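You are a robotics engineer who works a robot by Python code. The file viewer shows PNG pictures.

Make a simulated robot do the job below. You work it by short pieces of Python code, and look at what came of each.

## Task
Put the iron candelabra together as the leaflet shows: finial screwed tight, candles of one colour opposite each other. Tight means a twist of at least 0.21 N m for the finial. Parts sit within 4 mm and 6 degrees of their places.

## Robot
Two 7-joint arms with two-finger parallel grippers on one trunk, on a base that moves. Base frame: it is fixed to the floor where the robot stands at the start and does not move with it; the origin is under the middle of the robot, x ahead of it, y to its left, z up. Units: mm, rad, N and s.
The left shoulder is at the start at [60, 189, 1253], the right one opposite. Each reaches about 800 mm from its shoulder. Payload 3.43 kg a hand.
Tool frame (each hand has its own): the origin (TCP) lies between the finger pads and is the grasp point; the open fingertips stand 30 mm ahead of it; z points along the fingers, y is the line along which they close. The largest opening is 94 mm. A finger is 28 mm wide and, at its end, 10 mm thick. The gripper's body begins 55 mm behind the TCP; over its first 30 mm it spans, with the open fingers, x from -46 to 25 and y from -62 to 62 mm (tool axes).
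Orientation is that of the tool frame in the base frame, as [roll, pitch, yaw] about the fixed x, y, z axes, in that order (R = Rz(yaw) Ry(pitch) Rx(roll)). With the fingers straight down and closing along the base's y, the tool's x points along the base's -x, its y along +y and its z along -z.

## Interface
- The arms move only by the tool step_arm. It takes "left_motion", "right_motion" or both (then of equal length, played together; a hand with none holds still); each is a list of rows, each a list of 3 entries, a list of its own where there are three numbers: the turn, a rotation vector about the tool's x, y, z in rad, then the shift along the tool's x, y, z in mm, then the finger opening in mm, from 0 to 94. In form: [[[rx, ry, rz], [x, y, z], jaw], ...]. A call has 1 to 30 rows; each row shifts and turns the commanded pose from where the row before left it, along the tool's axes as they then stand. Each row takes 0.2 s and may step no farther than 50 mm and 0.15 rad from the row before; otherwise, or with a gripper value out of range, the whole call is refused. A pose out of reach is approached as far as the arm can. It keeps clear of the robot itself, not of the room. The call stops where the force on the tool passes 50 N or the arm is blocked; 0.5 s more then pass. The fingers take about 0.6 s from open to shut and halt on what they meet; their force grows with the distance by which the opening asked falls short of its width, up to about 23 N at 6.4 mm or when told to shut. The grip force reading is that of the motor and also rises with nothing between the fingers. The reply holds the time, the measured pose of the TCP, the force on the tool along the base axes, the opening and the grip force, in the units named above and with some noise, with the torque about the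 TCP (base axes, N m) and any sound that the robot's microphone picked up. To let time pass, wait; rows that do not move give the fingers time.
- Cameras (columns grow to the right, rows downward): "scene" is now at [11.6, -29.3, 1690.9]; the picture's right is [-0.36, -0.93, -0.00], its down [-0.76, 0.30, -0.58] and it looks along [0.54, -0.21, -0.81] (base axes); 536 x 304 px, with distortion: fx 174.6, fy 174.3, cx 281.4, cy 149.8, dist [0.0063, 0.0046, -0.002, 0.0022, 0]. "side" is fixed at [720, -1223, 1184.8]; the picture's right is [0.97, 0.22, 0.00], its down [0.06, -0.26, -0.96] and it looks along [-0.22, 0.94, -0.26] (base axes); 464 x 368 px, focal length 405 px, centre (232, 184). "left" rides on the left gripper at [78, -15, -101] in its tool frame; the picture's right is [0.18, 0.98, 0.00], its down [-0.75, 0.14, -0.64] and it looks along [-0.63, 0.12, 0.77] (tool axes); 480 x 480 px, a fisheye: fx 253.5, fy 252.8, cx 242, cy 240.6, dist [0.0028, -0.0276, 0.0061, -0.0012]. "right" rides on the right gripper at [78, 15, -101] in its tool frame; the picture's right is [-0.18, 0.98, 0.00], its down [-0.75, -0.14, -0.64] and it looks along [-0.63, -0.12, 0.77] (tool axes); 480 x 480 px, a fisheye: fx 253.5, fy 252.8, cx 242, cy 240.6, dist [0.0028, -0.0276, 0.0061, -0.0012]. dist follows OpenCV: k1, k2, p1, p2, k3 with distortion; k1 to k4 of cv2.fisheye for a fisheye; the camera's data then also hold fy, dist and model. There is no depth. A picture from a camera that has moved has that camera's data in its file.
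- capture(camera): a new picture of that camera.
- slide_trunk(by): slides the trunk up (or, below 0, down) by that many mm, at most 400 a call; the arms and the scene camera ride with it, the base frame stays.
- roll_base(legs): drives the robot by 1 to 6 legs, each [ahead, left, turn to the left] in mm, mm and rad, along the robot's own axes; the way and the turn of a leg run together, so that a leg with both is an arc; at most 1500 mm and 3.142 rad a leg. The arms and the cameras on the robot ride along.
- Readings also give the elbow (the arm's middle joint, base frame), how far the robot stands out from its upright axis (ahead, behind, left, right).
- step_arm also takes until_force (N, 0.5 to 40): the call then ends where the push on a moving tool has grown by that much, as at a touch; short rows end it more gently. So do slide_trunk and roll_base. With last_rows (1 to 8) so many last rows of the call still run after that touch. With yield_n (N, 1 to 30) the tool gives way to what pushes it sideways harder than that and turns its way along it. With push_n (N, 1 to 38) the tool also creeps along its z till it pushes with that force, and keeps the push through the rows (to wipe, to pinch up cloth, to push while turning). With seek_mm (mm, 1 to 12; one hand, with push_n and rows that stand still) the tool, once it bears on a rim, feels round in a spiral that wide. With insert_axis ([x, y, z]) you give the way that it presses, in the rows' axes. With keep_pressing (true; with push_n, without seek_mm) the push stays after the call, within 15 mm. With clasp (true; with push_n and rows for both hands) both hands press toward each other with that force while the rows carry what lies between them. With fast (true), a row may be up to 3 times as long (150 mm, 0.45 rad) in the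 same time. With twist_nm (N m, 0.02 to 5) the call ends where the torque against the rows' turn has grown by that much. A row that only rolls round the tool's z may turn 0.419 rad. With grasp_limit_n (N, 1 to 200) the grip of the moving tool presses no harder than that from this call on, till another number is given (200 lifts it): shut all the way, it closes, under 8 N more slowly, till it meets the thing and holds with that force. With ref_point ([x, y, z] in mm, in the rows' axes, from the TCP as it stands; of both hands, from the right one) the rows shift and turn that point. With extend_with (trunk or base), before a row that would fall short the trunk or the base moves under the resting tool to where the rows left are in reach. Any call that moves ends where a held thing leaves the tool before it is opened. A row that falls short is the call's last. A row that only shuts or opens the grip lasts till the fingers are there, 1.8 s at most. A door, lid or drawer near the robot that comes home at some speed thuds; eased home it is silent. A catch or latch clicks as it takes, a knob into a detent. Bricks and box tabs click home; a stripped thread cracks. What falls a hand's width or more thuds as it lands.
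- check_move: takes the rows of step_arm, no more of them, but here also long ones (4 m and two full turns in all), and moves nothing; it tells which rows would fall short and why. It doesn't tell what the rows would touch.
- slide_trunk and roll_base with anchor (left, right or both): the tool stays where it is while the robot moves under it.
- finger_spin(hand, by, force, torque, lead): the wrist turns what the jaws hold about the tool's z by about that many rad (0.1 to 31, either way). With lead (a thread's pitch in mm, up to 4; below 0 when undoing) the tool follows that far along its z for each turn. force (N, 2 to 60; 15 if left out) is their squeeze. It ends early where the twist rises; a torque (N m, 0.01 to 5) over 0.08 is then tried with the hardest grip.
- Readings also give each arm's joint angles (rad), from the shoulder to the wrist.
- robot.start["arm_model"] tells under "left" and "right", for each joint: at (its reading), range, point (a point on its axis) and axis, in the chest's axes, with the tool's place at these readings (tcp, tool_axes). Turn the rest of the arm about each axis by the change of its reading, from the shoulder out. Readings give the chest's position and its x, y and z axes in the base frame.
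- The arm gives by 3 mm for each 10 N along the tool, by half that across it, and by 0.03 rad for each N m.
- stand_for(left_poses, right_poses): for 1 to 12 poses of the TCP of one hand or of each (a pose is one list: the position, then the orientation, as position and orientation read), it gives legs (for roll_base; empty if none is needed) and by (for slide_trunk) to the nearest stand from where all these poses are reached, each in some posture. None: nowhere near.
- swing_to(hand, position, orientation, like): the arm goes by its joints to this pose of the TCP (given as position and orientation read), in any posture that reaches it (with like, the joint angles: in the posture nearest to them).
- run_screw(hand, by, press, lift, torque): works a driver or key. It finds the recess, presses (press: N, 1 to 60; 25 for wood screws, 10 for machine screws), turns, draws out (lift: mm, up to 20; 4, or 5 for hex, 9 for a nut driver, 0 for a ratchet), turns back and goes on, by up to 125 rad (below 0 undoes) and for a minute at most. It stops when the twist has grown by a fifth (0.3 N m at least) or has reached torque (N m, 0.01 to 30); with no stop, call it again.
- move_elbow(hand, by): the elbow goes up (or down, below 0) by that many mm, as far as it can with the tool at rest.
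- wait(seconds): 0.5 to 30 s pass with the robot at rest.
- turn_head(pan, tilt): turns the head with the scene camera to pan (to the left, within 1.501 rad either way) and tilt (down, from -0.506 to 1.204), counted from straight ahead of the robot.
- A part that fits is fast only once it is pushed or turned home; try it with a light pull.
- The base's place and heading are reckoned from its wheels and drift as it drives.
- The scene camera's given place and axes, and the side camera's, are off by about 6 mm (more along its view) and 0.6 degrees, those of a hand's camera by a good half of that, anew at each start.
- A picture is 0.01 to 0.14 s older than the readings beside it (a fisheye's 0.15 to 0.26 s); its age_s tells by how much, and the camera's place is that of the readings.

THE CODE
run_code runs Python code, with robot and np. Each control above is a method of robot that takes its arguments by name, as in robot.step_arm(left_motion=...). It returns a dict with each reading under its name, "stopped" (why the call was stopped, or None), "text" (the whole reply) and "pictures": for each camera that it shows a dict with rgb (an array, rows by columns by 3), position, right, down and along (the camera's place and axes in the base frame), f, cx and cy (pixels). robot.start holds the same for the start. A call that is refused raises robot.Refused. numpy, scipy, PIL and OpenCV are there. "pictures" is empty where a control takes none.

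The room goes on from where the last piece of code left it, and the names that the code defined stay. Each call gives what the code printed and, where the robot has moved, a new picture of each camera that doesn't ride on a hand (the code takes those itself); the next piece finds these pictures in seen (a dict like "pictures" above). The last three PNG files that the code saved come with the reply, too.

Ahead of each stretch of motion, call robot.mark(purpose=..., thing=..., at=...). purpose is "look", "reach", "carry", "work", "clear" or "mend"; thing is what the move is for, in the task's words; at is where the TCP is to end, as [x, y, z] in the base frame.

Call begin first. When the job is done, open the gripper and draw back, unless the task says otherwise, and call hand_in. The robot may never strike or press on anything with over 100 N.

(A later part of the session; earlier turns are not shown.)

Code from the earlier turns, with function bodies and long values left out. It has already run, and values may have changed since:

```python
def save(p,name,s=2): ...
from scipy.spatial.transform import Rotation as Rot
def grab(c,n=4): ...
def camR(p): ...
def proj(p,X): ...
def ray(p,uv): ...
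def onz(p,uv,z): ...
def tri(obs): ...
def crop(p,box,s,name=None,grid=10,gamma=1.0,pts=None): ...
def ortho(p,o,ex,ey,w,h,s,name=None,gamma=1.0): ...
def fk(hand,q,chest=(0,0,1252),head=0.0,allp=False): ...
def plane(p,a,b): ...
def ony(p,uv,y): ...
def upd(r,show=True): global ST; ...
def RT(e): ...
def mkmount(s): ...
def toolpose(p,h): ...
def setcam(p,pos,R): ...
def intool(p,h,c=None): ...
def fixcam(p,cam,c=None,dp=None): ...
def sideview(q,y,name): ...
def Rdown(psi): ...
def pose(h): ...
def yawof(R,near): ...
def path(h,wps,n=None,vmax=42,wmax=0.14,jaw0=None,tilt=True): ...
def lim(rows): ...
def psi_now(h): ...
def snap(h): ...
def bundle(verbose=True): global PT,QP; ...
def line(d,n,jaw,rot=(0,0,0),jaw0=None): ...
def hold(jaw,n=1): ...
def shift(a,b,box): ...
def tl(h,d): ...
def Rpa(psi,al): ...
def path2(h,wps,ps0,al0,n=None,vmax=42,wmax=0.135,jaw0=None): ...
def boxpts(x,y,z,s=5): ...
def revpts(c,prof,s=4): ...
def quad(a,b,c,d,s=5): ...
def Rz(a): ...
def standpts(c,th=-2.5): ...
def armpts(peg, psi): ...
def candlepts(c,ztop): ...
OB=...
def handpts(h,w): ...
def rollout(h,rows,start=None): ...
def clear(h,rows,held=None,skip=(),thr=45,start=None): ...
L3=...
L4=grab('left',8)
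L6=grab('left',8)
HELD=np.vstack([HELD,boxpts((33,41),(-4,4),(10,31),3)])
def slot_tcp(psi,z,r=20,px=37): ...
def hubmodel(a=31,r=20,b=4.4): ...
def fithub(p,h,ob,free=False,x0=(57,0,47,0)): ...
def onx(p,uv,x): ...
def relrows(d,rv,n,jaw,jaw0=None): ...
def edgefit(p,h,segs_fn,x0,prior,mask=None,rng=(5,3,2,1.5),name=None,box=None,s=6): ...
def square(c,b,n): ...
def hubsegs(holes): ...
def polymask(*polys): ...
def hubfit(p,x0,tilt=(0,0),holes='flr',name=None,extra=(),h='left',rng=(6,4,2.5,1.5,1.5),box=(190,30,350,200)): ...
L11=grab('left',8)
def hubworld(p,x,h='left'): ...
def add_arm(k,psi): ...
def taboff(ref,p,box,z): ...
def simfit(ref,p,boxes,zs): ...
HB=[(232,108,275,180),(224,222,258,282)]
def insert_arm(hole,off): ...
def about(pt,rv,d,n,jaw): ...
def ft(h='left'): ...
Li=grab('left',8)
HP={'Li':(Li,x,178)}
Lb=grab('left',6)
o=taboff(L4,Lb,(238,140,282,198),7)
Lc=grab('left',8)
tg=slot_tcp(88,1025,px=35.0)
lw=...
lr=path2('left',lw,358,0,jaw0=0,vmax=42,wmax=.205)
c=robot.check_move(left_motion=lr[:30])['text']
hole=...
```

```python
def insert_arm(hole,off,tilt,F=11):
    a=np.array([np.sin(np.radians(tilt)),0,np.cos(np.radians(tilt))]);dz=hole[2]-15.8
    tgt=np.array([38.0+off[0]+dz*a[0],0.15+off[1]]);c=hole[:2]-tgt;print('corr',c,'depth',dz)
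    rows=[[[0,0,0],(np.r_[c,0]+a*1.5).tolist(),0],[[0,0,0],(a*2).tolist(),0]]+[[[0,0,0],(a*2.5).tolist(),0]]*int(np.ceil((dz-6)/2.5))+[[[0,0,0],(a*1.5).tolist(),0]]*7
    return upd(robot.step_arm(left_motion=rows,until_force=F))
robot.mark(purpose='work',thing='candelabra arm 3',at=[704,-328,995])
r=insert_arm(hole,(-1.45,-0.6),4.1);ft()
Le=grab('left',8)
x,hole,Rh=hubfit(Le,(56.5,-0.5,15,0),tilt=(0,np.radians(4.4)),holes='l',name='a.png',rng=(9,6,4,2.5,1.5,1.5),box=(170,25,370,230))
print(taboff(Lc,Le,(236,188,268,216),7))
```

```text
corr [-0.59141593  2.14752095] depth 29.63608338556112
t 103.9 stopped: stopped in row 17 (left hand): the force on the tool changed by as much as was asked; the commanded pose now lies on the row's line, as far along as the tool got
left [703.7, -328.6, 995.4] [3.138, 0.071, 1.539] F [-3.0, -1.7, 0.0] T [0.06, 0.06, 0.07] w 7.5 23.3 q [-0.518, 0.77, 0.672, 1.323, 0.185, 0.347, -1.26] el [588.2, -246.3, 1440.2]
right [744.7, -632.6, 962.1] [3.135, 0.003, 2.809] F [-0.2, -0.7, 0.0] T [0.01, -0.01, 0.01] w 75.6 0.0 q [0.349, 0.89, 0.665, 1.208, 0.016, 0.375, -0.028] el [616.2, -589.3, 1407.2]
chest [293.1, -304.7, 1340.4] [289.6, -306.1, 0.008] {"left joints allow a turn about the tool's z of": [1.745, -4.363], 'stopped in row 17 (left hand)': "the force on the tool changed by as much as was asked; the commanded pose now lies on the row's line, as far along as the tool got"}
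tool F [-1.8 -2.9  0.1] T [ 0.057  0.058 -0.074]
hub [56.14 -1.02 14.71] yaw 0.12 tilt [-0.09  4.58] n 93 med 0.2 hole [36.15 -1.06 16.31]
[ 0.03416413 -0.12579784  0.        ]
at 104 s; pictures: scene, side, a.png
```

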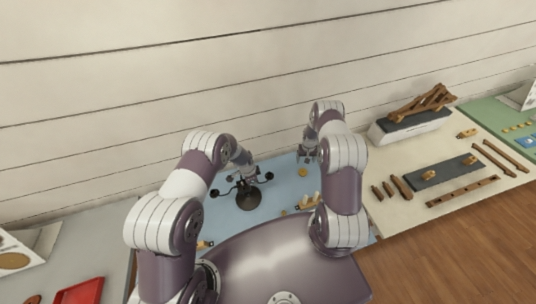

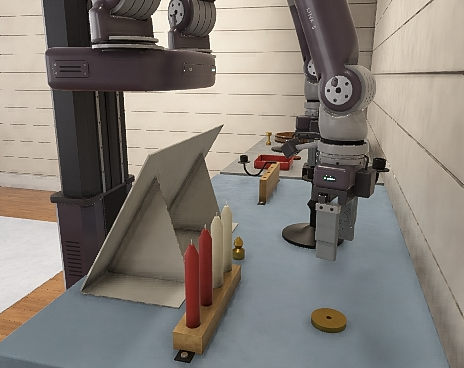

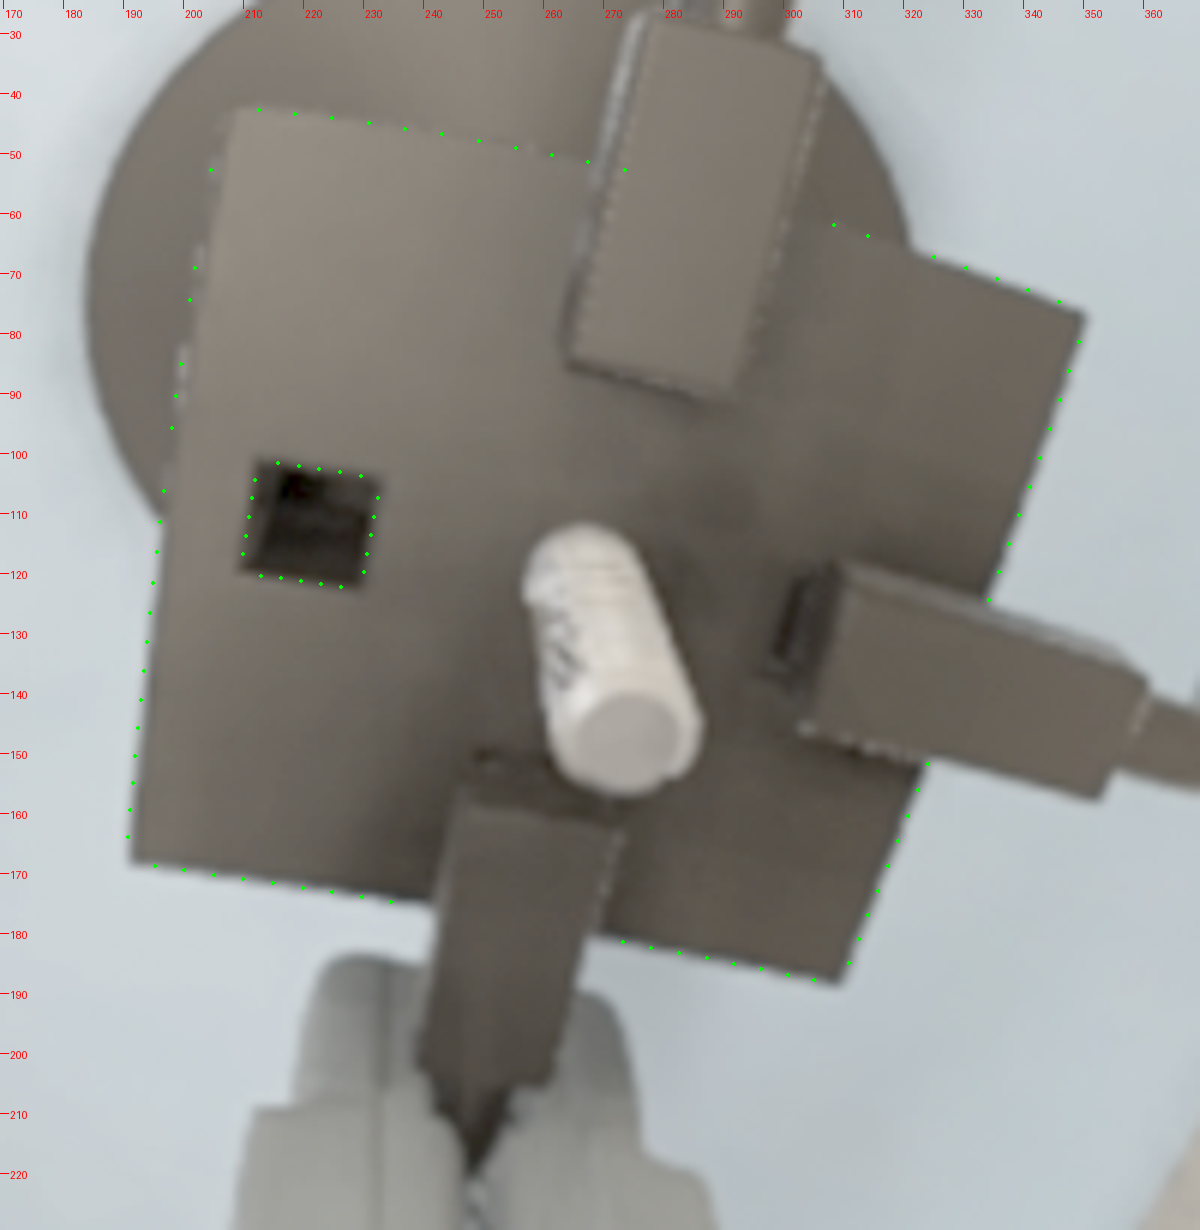

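```python
add_arm(3,88)
robot.mark(purpose='clear',thing='candelabra arm 3',at=[703,-328,1050])
r=upd(robot.step_arm(left_motion=hold(24)+path2('left',[((703.3,-328.6,1050),88,0,30)],88,-4.1,n=4,jaw0=24)))
Lj=grab('left',8);crop(Lj,(190,20,350,190),7,'a.png',gamma=.5,grid=10)
x,hole,Rh=hubfit(Lj,(56,-1,72,0),holes='l',rng=(9,6,4,2.5,1.5,1.5));HP['Lj']=(Lj,x,88)
crop(Li,(190,20,350,190),7,'b.png',gamma=.5,grid=10);crop(L11,(190,20,350,190),7,'c.png',gamma=.5,grid=10)
```

```text
t 106.3 stopped: None
left [702.1, -326.2, 1049.8] [-3.138, 0.003, 1.533] F [0.0, 0.5, -0.1] T [-0.01, -0.01, 0.05] w 29.5 0.0 q [-0.546, 0.644, 0.621, 1.407, 0.009, 0.469, -1.075] el [568.4, -245.1, 1482.2]
right [744.8, -632.5, 962.1] [3.135, 0.003, 2.809] F [-0.8, -0.3, 0.0] T [0.01, 0.0, 0.01] w 75.6 0.1 q [0.351, 0.89, 0.665, 1.208, 0.017, 0.375, -0.028] el [616.2, -589.3, 1407.2]
chest [293.7, -304.5, 1339.3] [289.5, -306.1, 0.008] {"left joints allow a turn about the tool's z of": [1.92, -4.014]}
hub [54.16 -0.75 73.71] yaw -0.19 tilt [0.02 0.12] n 96 med 0.23 hole [34.11 -0.68 73.75]
at 106 s; pictures: scene, side, a.png, b.png, c.png
```

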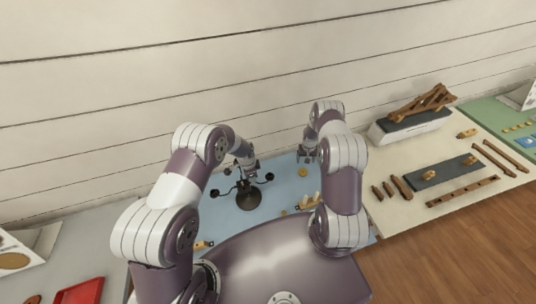

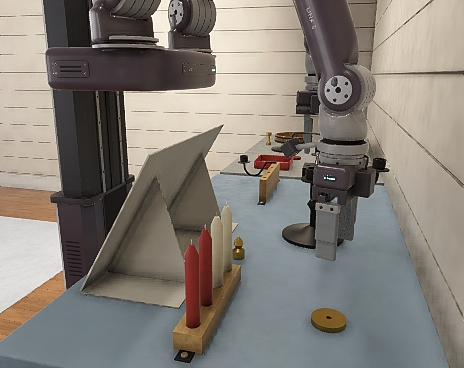

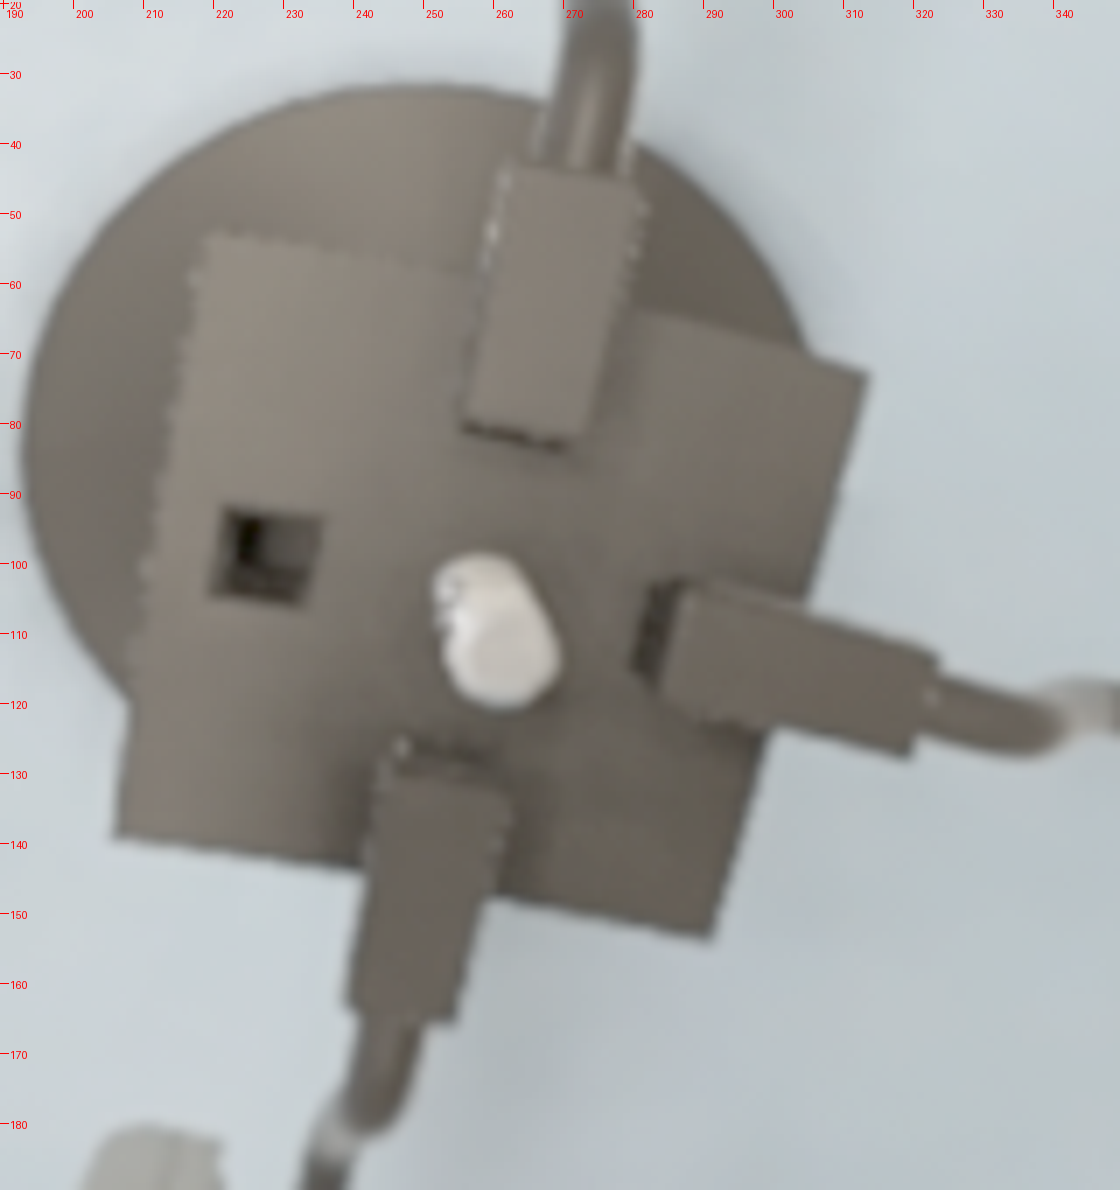

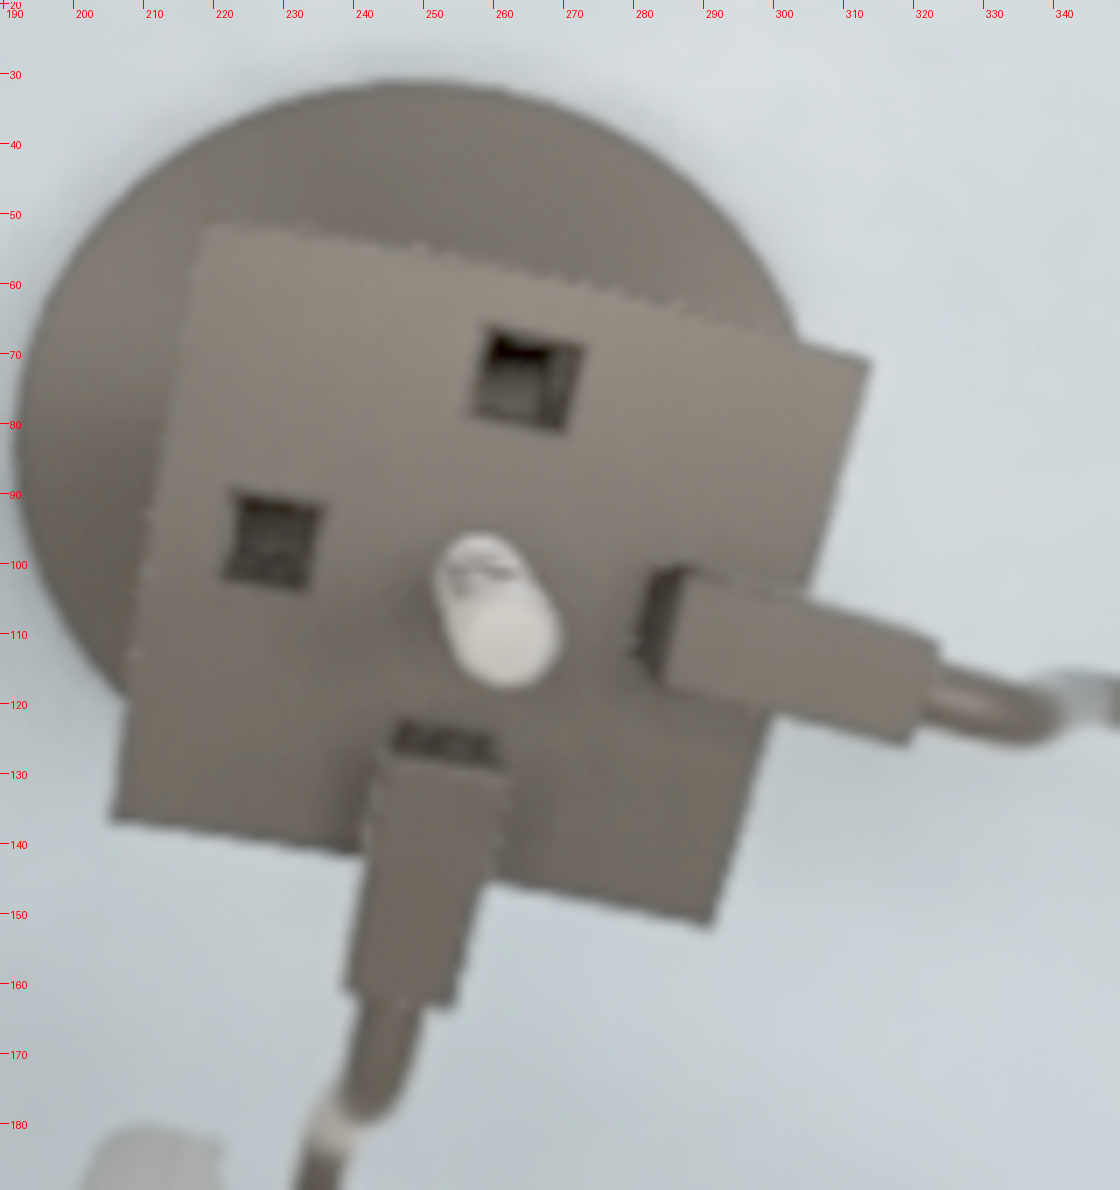

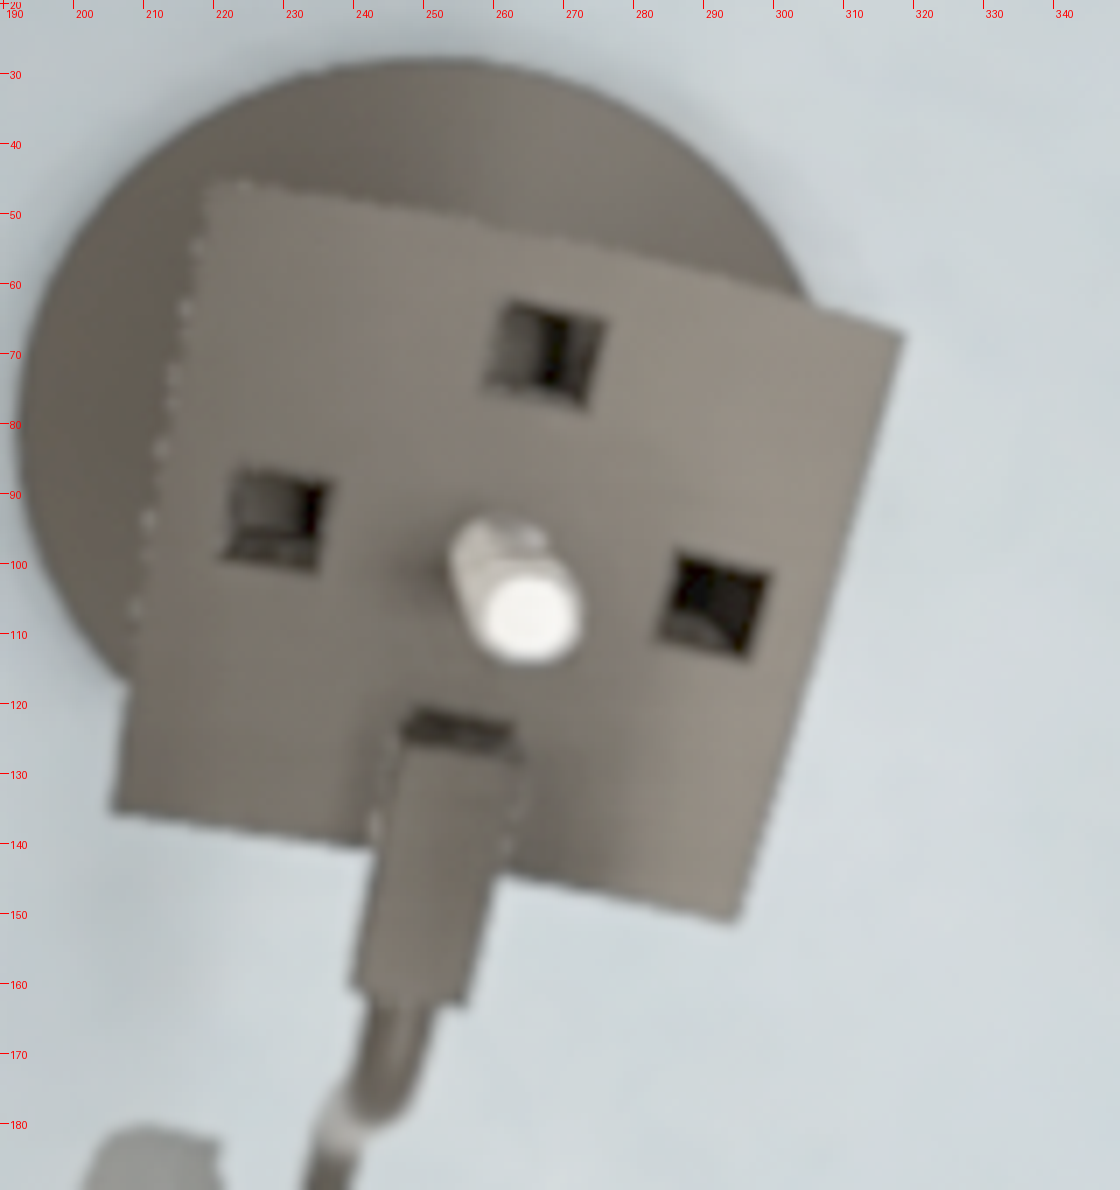

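```python
HP['L11']=(L11,hubfit(L11,(58.8,-.5,66.5,0))[0],268)
def hubcam(k):
    p,x,psi=HP[k];q=intool(p,'left');R=Rot.from_rotvec([x[4]*.3,x[5]*.3,x[3]]).as_matrix();W=Rdown(psi+2)
    return setcam(q,W@R.T@(q['position']-x[:3]),camR(q)@R@W.T)
for n,o in dict(a1m={'L11':(256.3,163.5),'Li':(323.8,111.3),'Lj':(262.5,42.3)},a1p={'L11':(239.2,161),'Li':(319.8,126),'Lj':(281.5,45.5)},a2p={'Li':(254.6,163.6),'Lj':(323.8,112.8)},a2m={'Li':(238.5,161),'Lj':(320,128)}).items():
    print(n,tri([(hubcam(k),uv) for k,uv in o.items()]))
robot.mark(purpose='reach',thing='candelabra arm 4',at=[511.5,210,890])
lw=[((670,-190,1075),150,30),((540,160,1020),340,30),((509,210,950),358,30)]
lr=path('left',lw,wmax=.21);print(lim(lr));clear('left',lr);c=robot.check_move(left_motion=lr)['text'];print(c)
```

```text
hub [58.78 -0.49 66.44] yaw -0.01 tilt [0.16 1.09] n 143 med 0.22 hole [38.73 -0.49 66.82]
a1m (array([-5.86766423, 42.47351244,  6.94625936]), [array([0.1, 0.2]), array([-0.3, -0.1]), array([ 0.2, -0.1])])
a1p (array([ 5.52002064, 43.33290224,  5.52536901]), [array([0.1, 0.1]), array([-0.4,  0.3]), array([-0.3, -0.3])])
a2p (array([42.30776271,  6.07336344,  7.58498276]), [array([-0.1,  0.3]), array([-0.3, -0.1])])
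a2m (array([43.16283828, -5.19766432,  6.26803826]), [array([-0.2,  0.5]), array([-0.5, -0.3])])
(26, np.float64(0.201), np.float64(40.1))
clear left {('fing', 'stand'): (17, 2), ('fing', 'in3'): (38, 1), ('fing', 'in2'): (43, 2), ('fing', 'rack'): (42, 26), ('fing', 'arm4'): (38, 26)}
every row is in reach
at 106 s; pictures: scene, side
```

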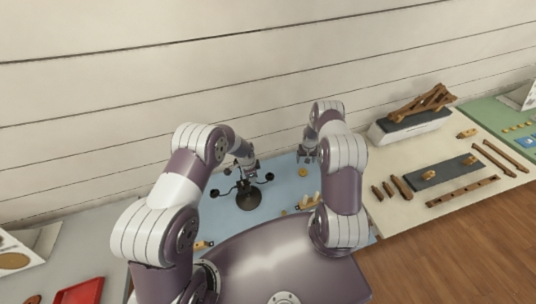

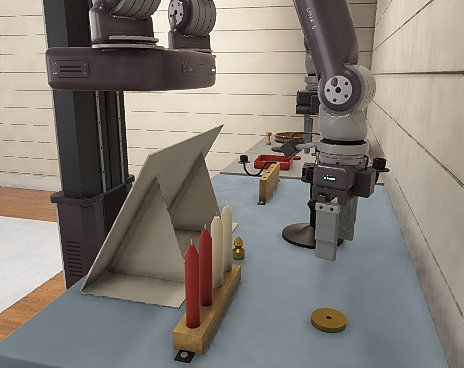

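```python
lw=[((690,-290,1075),105,30),((650,-130,1080),180,30),((540,160,1020),340,30),((509,210,950),358,30)]
lr=path('left',lw,wmax=.21);print(lim(lr));clear('left',lr);c=robot.check_move(left_motion=lr)['text'];print(c)
if c.startswith('every'):
    r=upd(robot.step_arm(left_motion=lr,fast=True))
    La=grab('left',6);crop(La,(195,95,315,290),4,'a.png',gamma=.55)
    o=simfit(L3,La,HB,(68,60));print(o)
```

```text
(26, np.float64(0.201), np.float64(40.1))
clear left {('fing', 'stand'): (31, 1), ('fing', 'in3'): (43, 1), ('fing', 'rack'): (42, 26), ('fing', 'arm4'): (38, 26)}
every row is in reach
t 112.6 stopped: None
left [511.8, 209.4, 949.8] [-3.141, -0.001, -0.036] F [-0.1, -0.7, 0.3] T [0.01, 0.01, -0.02] w 29.5 0.0 q [1.103, 0.827, 0.73, 1.398, 0.007, 0.187, 1.991] el [472.0, 132.8, 1415.0]
right [745.0, -630.2, 963.5] [3.137, 0.001, 2.808] F [-0.5, 0.0, 0.0] T [0.02, 0.03, -0.03] w 75.6 0.0 q [0.351, 0.892, 0.663, 1.206, 0.016, 0.377, -0.028] el [619.2, -587.3, 1408.6]
chest [292.6, -301.8, 1339.1] [289.5, -306.1, 0.008] {"left joints allow a turn about the tool's z of": [4.887, -1.047]}
[-2.39152952 -2.77367298 -0.61938226]
at 113 s; pictures: scene, side, a.png
```

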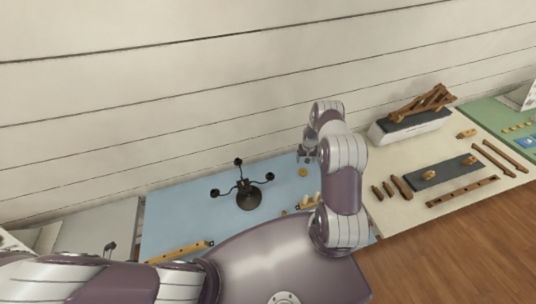

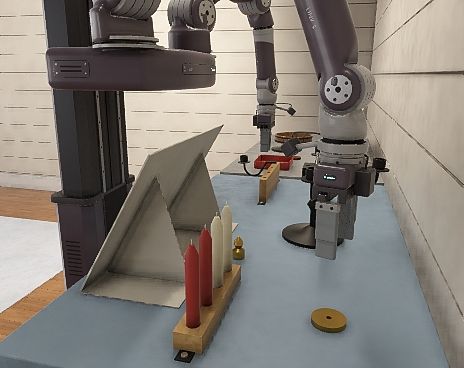

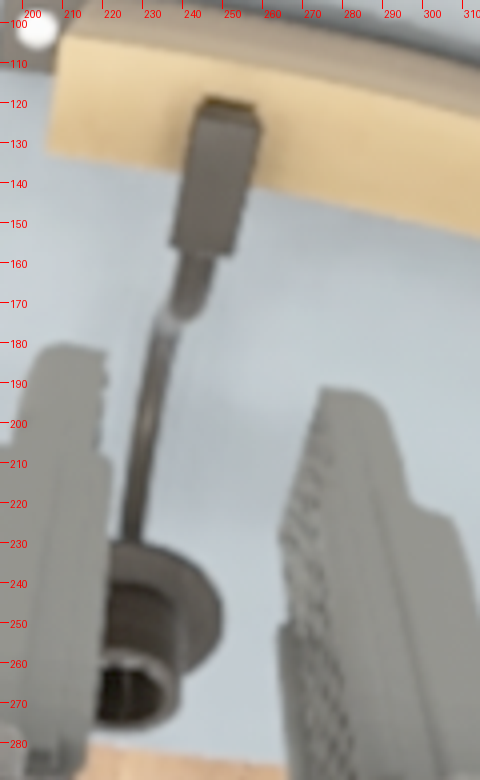

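```python
r=upd(robot.step_arm(left_motion=line((0.4,-2.3,59.4),5,20,jaw0=29)))
Lb=grab('left',6);crop(Lb,(190,100,330,310),4,'a.png',gamma=.55)
o=taboff(L4,Lb,(238,140,282,198),7);print(o)
```

```text
t 114.5 stopped: None
left [511.4, 211.5, 891.2] [3.136, -0.004, -0.033] F [0.0, 0.6, -0.2] T [0.0, -0.02, 0.02] w 19.6 0.0 q [1.11, 1.038, 0.709, 1.237, 0.045, 0.157, 1.948] el [478.2, 142.1, 1356.5]
right [745.0, -630.1, 963.5] [3.137, 0.001, 2.808] F [-0.7, 0.1, 0.2] T [0.03, -0.03, 0.0] w 75.6 0.1 q [0.351, 0.892, 0.663, 1.204, 0.016, 0.377, -0.028] el [619.2, -587.3, 1408.6]
chest [292.6, -301.7, 1339.1] [289.5, -306.1, 0.008] {"left joints allow a turn about the tool's z of": [4.887, -1.047]}
[0.1254136  0.22074181 0.        ]
at 115 s; pictures: scene, side, a.png
```

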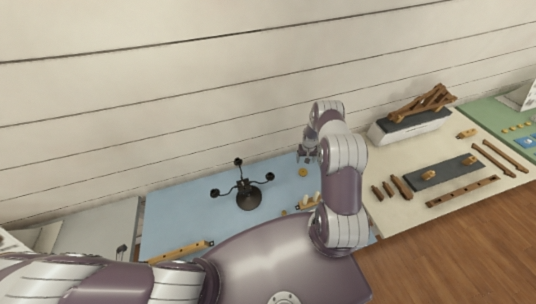

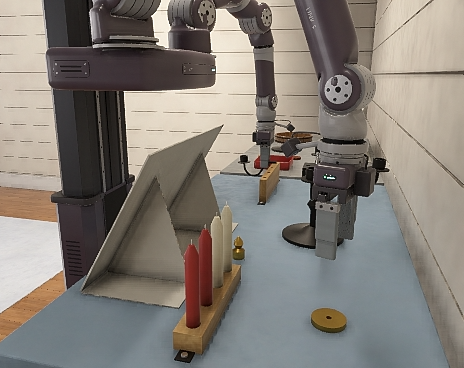

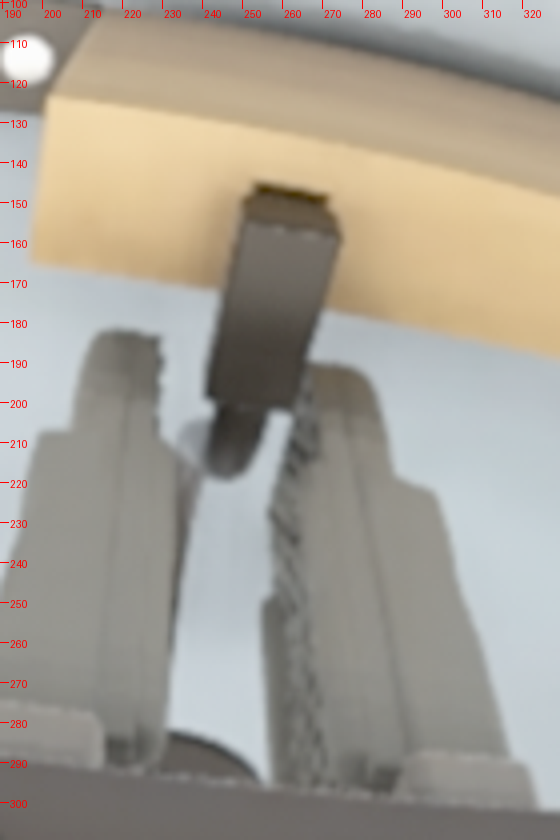

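```python
r=upd(robot.step_arm(left_motion=[[[0,0,0],[0.1,0.3,0.7],14]]+hold(0)))
tg=slot_tcp(-2,1025,px=36.5)
robot.mark(purpose='carry',thing='candelabra arm 4',at=[round(tg[0]),round(tg[1]),995])
r=upd(robot.step_arm(left_motion=[[[0,0,0],[0,0,-4],0]]*8,until_force=14))
Lc=grab('left',8);crop(Lc,(190,80,330,310),4,'a.png',gamma=.55);crop(Lc,(236,122,281,167),18,'b.png',gamma=.6,grid=5)
print('front',taboff(L6,Lc,(246,147,280,165),9),'rear',taboff(L6,Lc,(236,188,268,206),7),'peg',taboff(L6,Lc,(255,133,270,152),25))
del OB['arm4']
lw=[((520,200,990),350,0,0),((610,-10,1105),235,0,0),((655,-240,1110),40,-3,0),((646,-269.5,1060),-1,-4.2,0),(tg,-2,-4.2,0)]
lr=path2('left',lw,358,0,jaw0=0,vmax=42,wmax=.25)
print(tg,lim(lr));clear('left',[[a,b,7] for a,b,c in lr],held=HELD);c=robot.check_move(left_motion=lr[:30])['text'];print(c)
```

```text
t 115.5 stopped: None
left [510.9, 211.0, 891.1] [-3.138, -0.005, -0.031] F [-0.8, 2.9, 3.1] T [0.03, 0.0, 0.08] w 7.4 23.4 q [1.108, 1.033, 0.714, 1.244, 0.03, 0.143, 1.967] el [477.1, 141.3, 1358.4]
right [744.9, -629.9, 963.6] [3.137, 0.001, 2.808] F [-0.3, -0.1, -0.5] T [0.04, 0.02, 0.04] w 75.6 0.0 q [0.351, 0.892, 0.663, 1.204, 0.016, 0.377, -0.028] el [619.2, -587.3, 1408.6]
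chest [292.4, -301.4, 1339.2] [289.5, -306.1, 0.008] {"left joints allow a turn about the tool's z of": [4.887, -1.047]}
t 117.5 stopped: None
left [510.7, 211.8, 922.4] [-3.14, -0.003, -0.035] F [0.2, -0.5, -2.5] T [-0.02, -0.08, 0.0] w 7.4 23.6 q [1.108, 0.922, 0.723, 1.33, 0.03, 0.164, 1.965] el [474.6, 140.2, 1387.4]
right [744.9, -630.1, 963.6] [3.137, 0.001, 2.808] F [0.3, 0.6, 0.4] T [0.02, 0.0, -0.05] w 75.6 0.1 q [0.351, 0.892, 0.663, 1.206, 0.016, 0.377, -0.028] el [619.2, -587.3, 1408.6]
chest [292.6, -301.6, 1339.1] [289.6, -306.1, 0.008] {"left joints allow a turn about the tool's z of": [4.887, -1.047]}
front [-0.21872736 -0.50953334  0.        ] rear [ 0.25044971 -0.34950385  0.        ] peg [-0.86444171 -0.63102843 -0.        ]
[ 647.83441827 -269.72817844 1025.        ] (30, np.float64(0.241), np.float64(40.1))
clear left {('fing', 'rack'): (29, 1), ('held', 'rack'): (28, 1), ('held', 'stand'): (13, 30), ('fing', 'stand'): (21, 30), ('held', 'in1'): (19, 30), ('held', 'in2'): (35, 30), ('held', 'in3'): (19, 30), ('fing', 'in1'): (41, 30), ('fing', 'in3'): (41, 30)}
every row is in reach
at 118 s; pictures: scene, side, a.png, b.png
```

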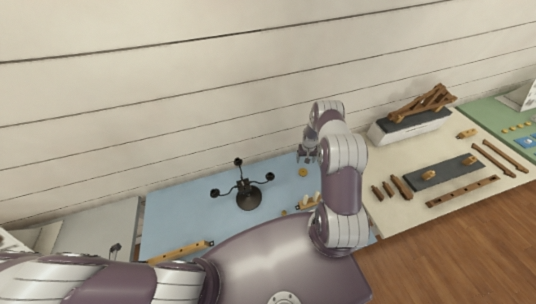

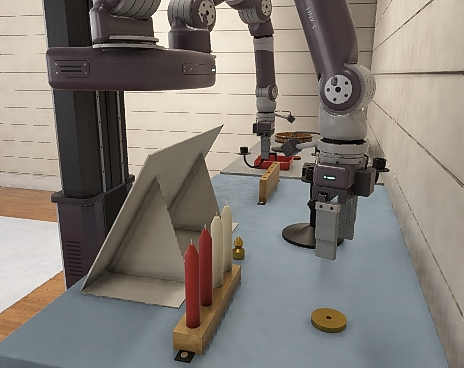

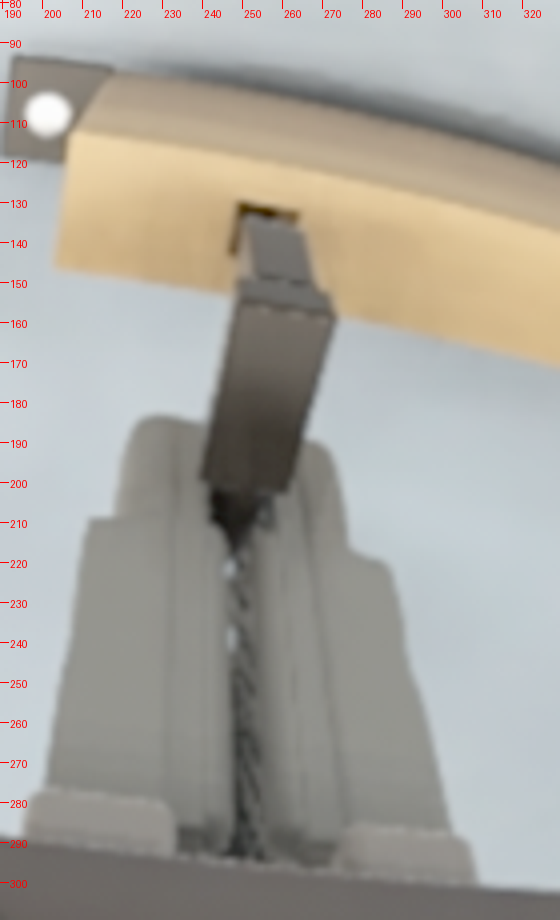

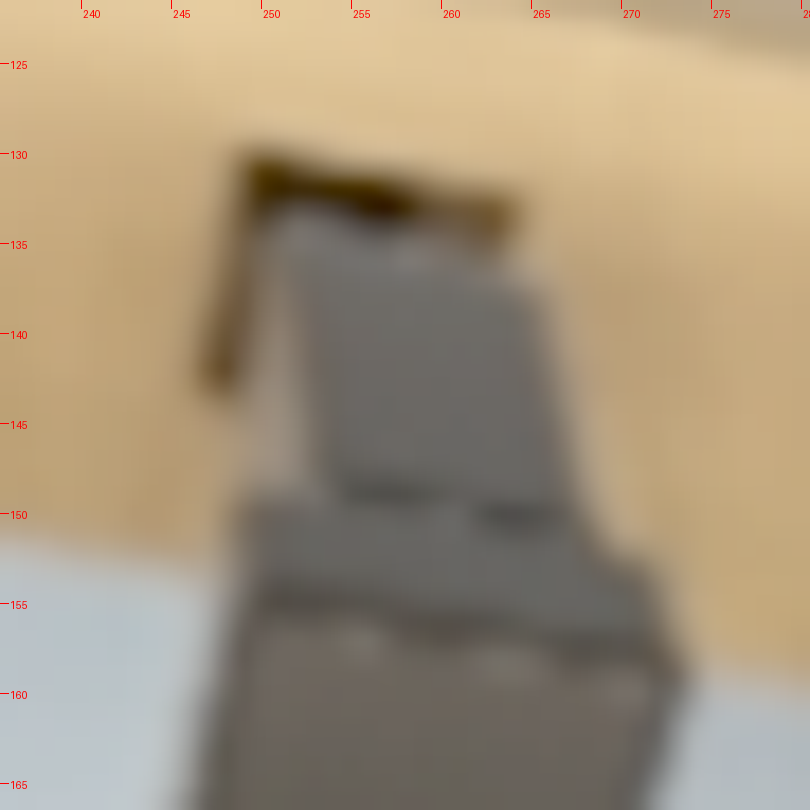

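```python
r=upd(robot.step_arm(left_motion=lr,fast=True))
Ld=grab('left',8)
x,hole,Rh=hubfit(Ld,(58.5,0,44,0),tilt=(0,np.radians(4.5)),holes='',name='a.png',rng=(9,6,4,2.5,1.5,1.5),box=(170,25,370,230))
print(hubworld(Ld,x),taboff(Lc,Ld,(236,188,268,216),7))
```

```text
t 124.5 stopped: None
left [649.1, -269.7, 1025.7] [3.14, 0.071, -0.038] F [0.2, -0.3, -1.8] T [0.01, -0.11, 0.04] w 7.4 23.4 q [-0.468, 0.529, 0.789, 1.555, 0.096, 0.332, -2.806] el [566.4, -221.3, 1483.2]
right [745.7, -632.8, 962.5] [3.135, 0.003, 2.807] F [0.3, 0.4, -0.2] T [-0.04, 0.03, 0.0] w 75.6 0.1 q [0.351, 0.89, 0.665, 1.208, 0.017, 0.375, -0.03] el [615.0, -587.4, 1412.1]
chest [292.9, -304.2, 1339.6] [289.5, -306.1, 0.008] {"left joints allow a turn about the tool's z of": [0.175, -5.76]}
hub [58.05 -0.97 45.38] yaw -0.07 tilt [0.06 4.59] n 68 med 0.13 hole [38.06 -0.95 46.98]
(array([ 700.74373818, -273.18340867,  977.05625703]), np.float64(-2.0081475170587395)) [-0.08910197 -0.01110734  0.        ]
at 125 s; pictures: scene, side, a.png
```

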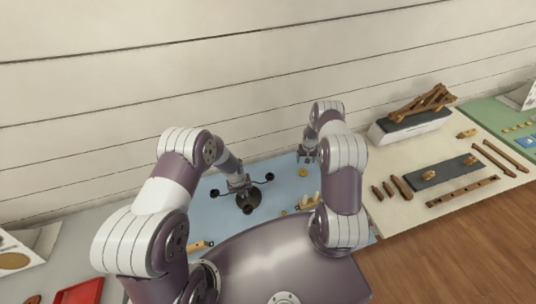

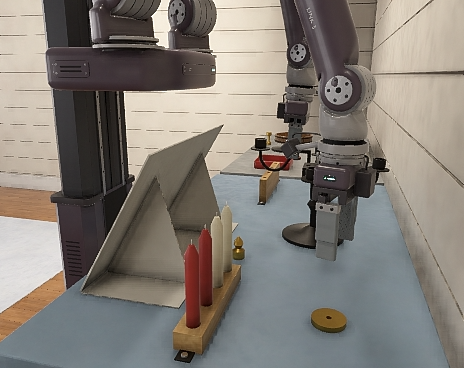

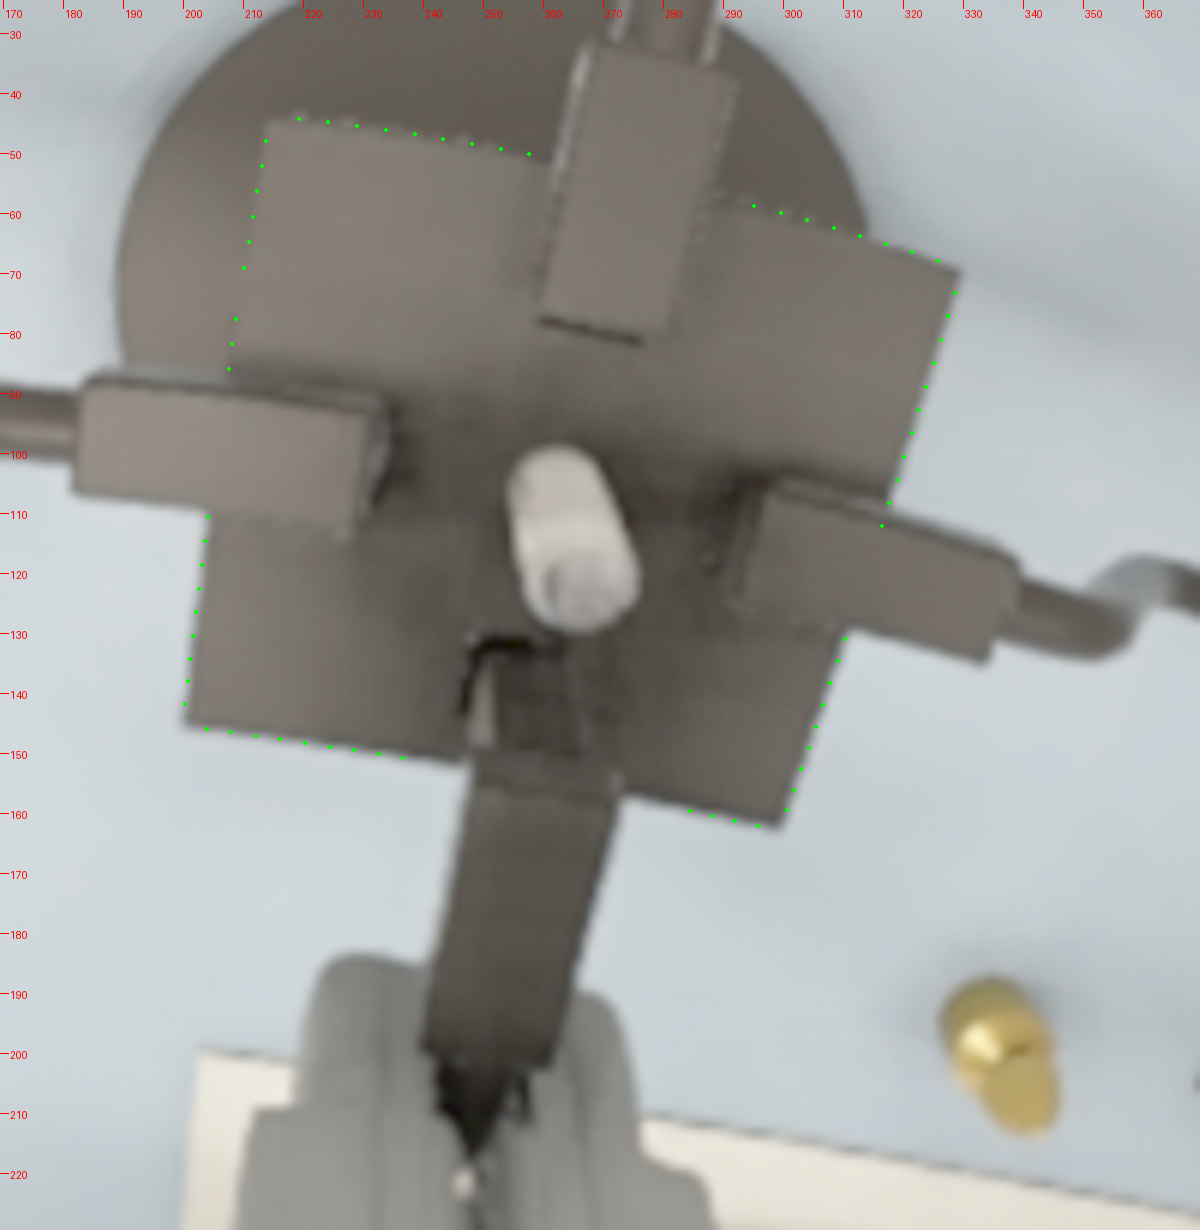

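```python
robot.mark(purpose='work',thing='candelabra arm 4',at=[647,-269.5,995])
r=insert_arm(hole,(-0.45,-0.9),4.2);ft()
Le=grab('left',8)
x,hole,Rh=hubfit(Le,(57.5,-0.7,15,0),tilt=(0,np.radians(4.5)),holes='',name='a.png',rng=(9,6,4,2.5,1.5,1.5),box=(170,25,370,230))
print(taboff(Lc,Le,(236,188,268,216),7))
```

```text
corr [-1.76973911 -0.19860821] depth 31.18215531503606
t 128.1 stopped: stopped in row 16 (left hand): the force on the tool changed by as much as was asked; the commanded pose now lies on the row's line, as far along as the tool got
left [648.2, -270.0, 997.2] [3.141, 0.077, -0.037] F [-0.8, -1.3, -0.2] T [-0.04, -0.06, -0.05] w 7.4 23.2 q [-0.468, 0.62, 0.806, 1.492, 0.108, 0.293, -2.82] el [577.6, -227.8, 1461.9]
right [745.4, -632.8, 962.6] [3.135, 0.003, 2.807] F [-0.6, -0.2, -0.2] T [0.01, -0.03, -0.02] w 75.6 0.0 q [0.351, 0.89, 0.665, 1.208, 0.016, 0.375, -0.028] el [615.0, -587.4, 1412.1]
chest [292.4, -304.5, 1339.5] [289.5, -306.1, 0.008] {"left joints allow a turn about the tool's z of": [0.175, -5.934], 'stopped in row 16 (left hand)': "the force on the tool changed by as much as was asked; the commanded pose now lies on the row's line, as far along as the tool got"}
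tool F [-0.7  1.3  0.3] T [-0.034  0.061  0.053]
hub [57.22  0.58 15.01] yaw -0.13 tilt [0.05 4.87] n 70 med 0.06 hole [37.24  0.63 16.71]
[-0.16330592  0.11821514  0.        ]
at 128 s; pictures: scene, side, a.png
```

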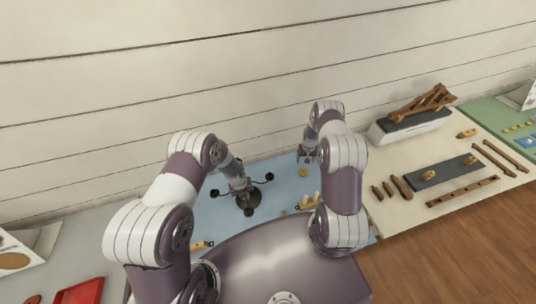

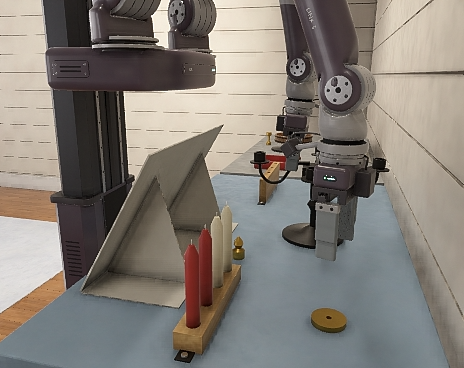

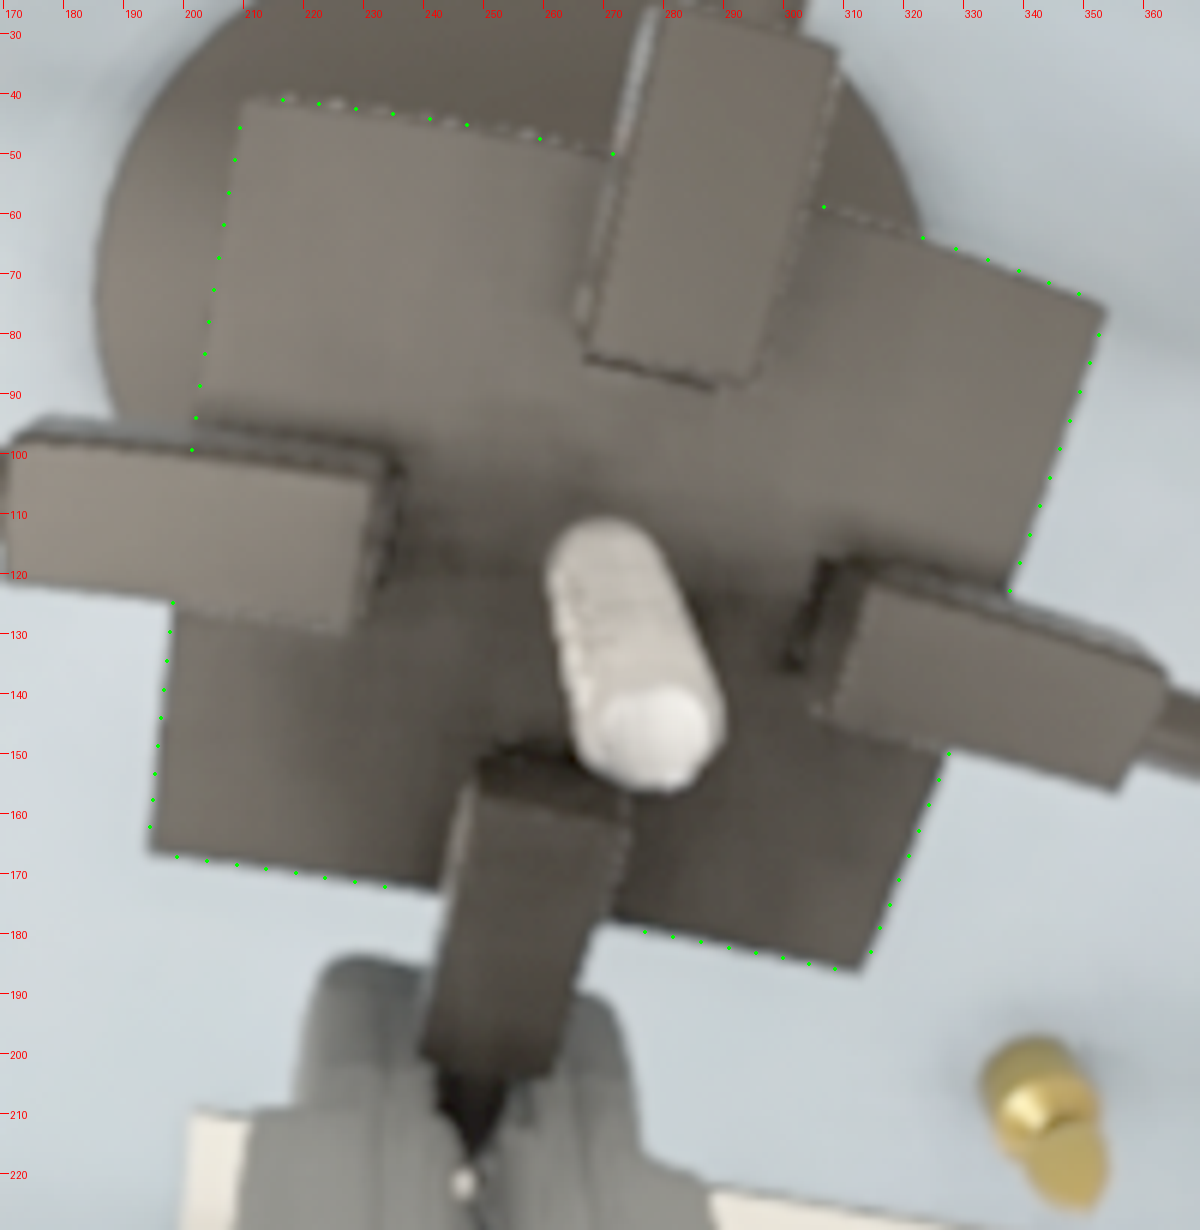

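```python
add_arm(4,-2)
robot.mark(purpose='clear',thing='candelabra arm 4',at=[647,-270,1052])
r=upd(robot.step_arm(left_motion=hold(24)+path2('left',[((647.5,-270,1052),-2,0,30)],-2,-4.4,n=4,jaw0=24)))
Lk=grab('left',8);crop(Lk,(20,0,480,320),3,'a.png',gamma=.6,grid=20)
x,hole,Rh=hubfit(Lk,(56,0.5,73,0),holes='',rng=(9,6,4,2.5,1.5,1.5));HP['Lk']=(Lk,x,-2)
crop(Lk,(170,20,350,190),6,'b.png',gamma=.5,grid=10)
R11=grab('right',8);crop(R11,(210,105,280,175),12,'c.png',gamma=.8,grid=5)
```

```text
t 130.0 stopped: None
left [645.6, -269.8, 1051.9] [-3.14, -0.002, -0.037] F [-0.3, -0.1, -0.4] T [-0.02, -0.02, 0.01] w 29.6 0.1 q [-0.489, 0.415, 0.799, 1.649, -0.005, 0.276, -2.688] el [547.4, -218.9, 1508.5]
right [745.3, -632.7, 962.7] [3.135, 0.003, 2.807] F [-0.1, 0.6, -0.6] T [0.0, 0.02, -0.02] w 75.6 0.1 q [0.351, 0.89, 0.665, 1.206, 0.017, 0.377, -0.03] el [616.9, -585.5, 1406.6]
chest [292.3, -303.2, 1339.2] [289.5, -306.1, 0.008] {"left joints allow a turn about the tool's z of": [0.175, -5.585]}
hub [57.76  1.07 74.86] yaw -0.13 tilt [-0.02  0.11] n 69 med 0.11 hole [37.71  1.12 74.9 ]
at 130 s; pictures: scene, side, a.png, b.png, c.png
```

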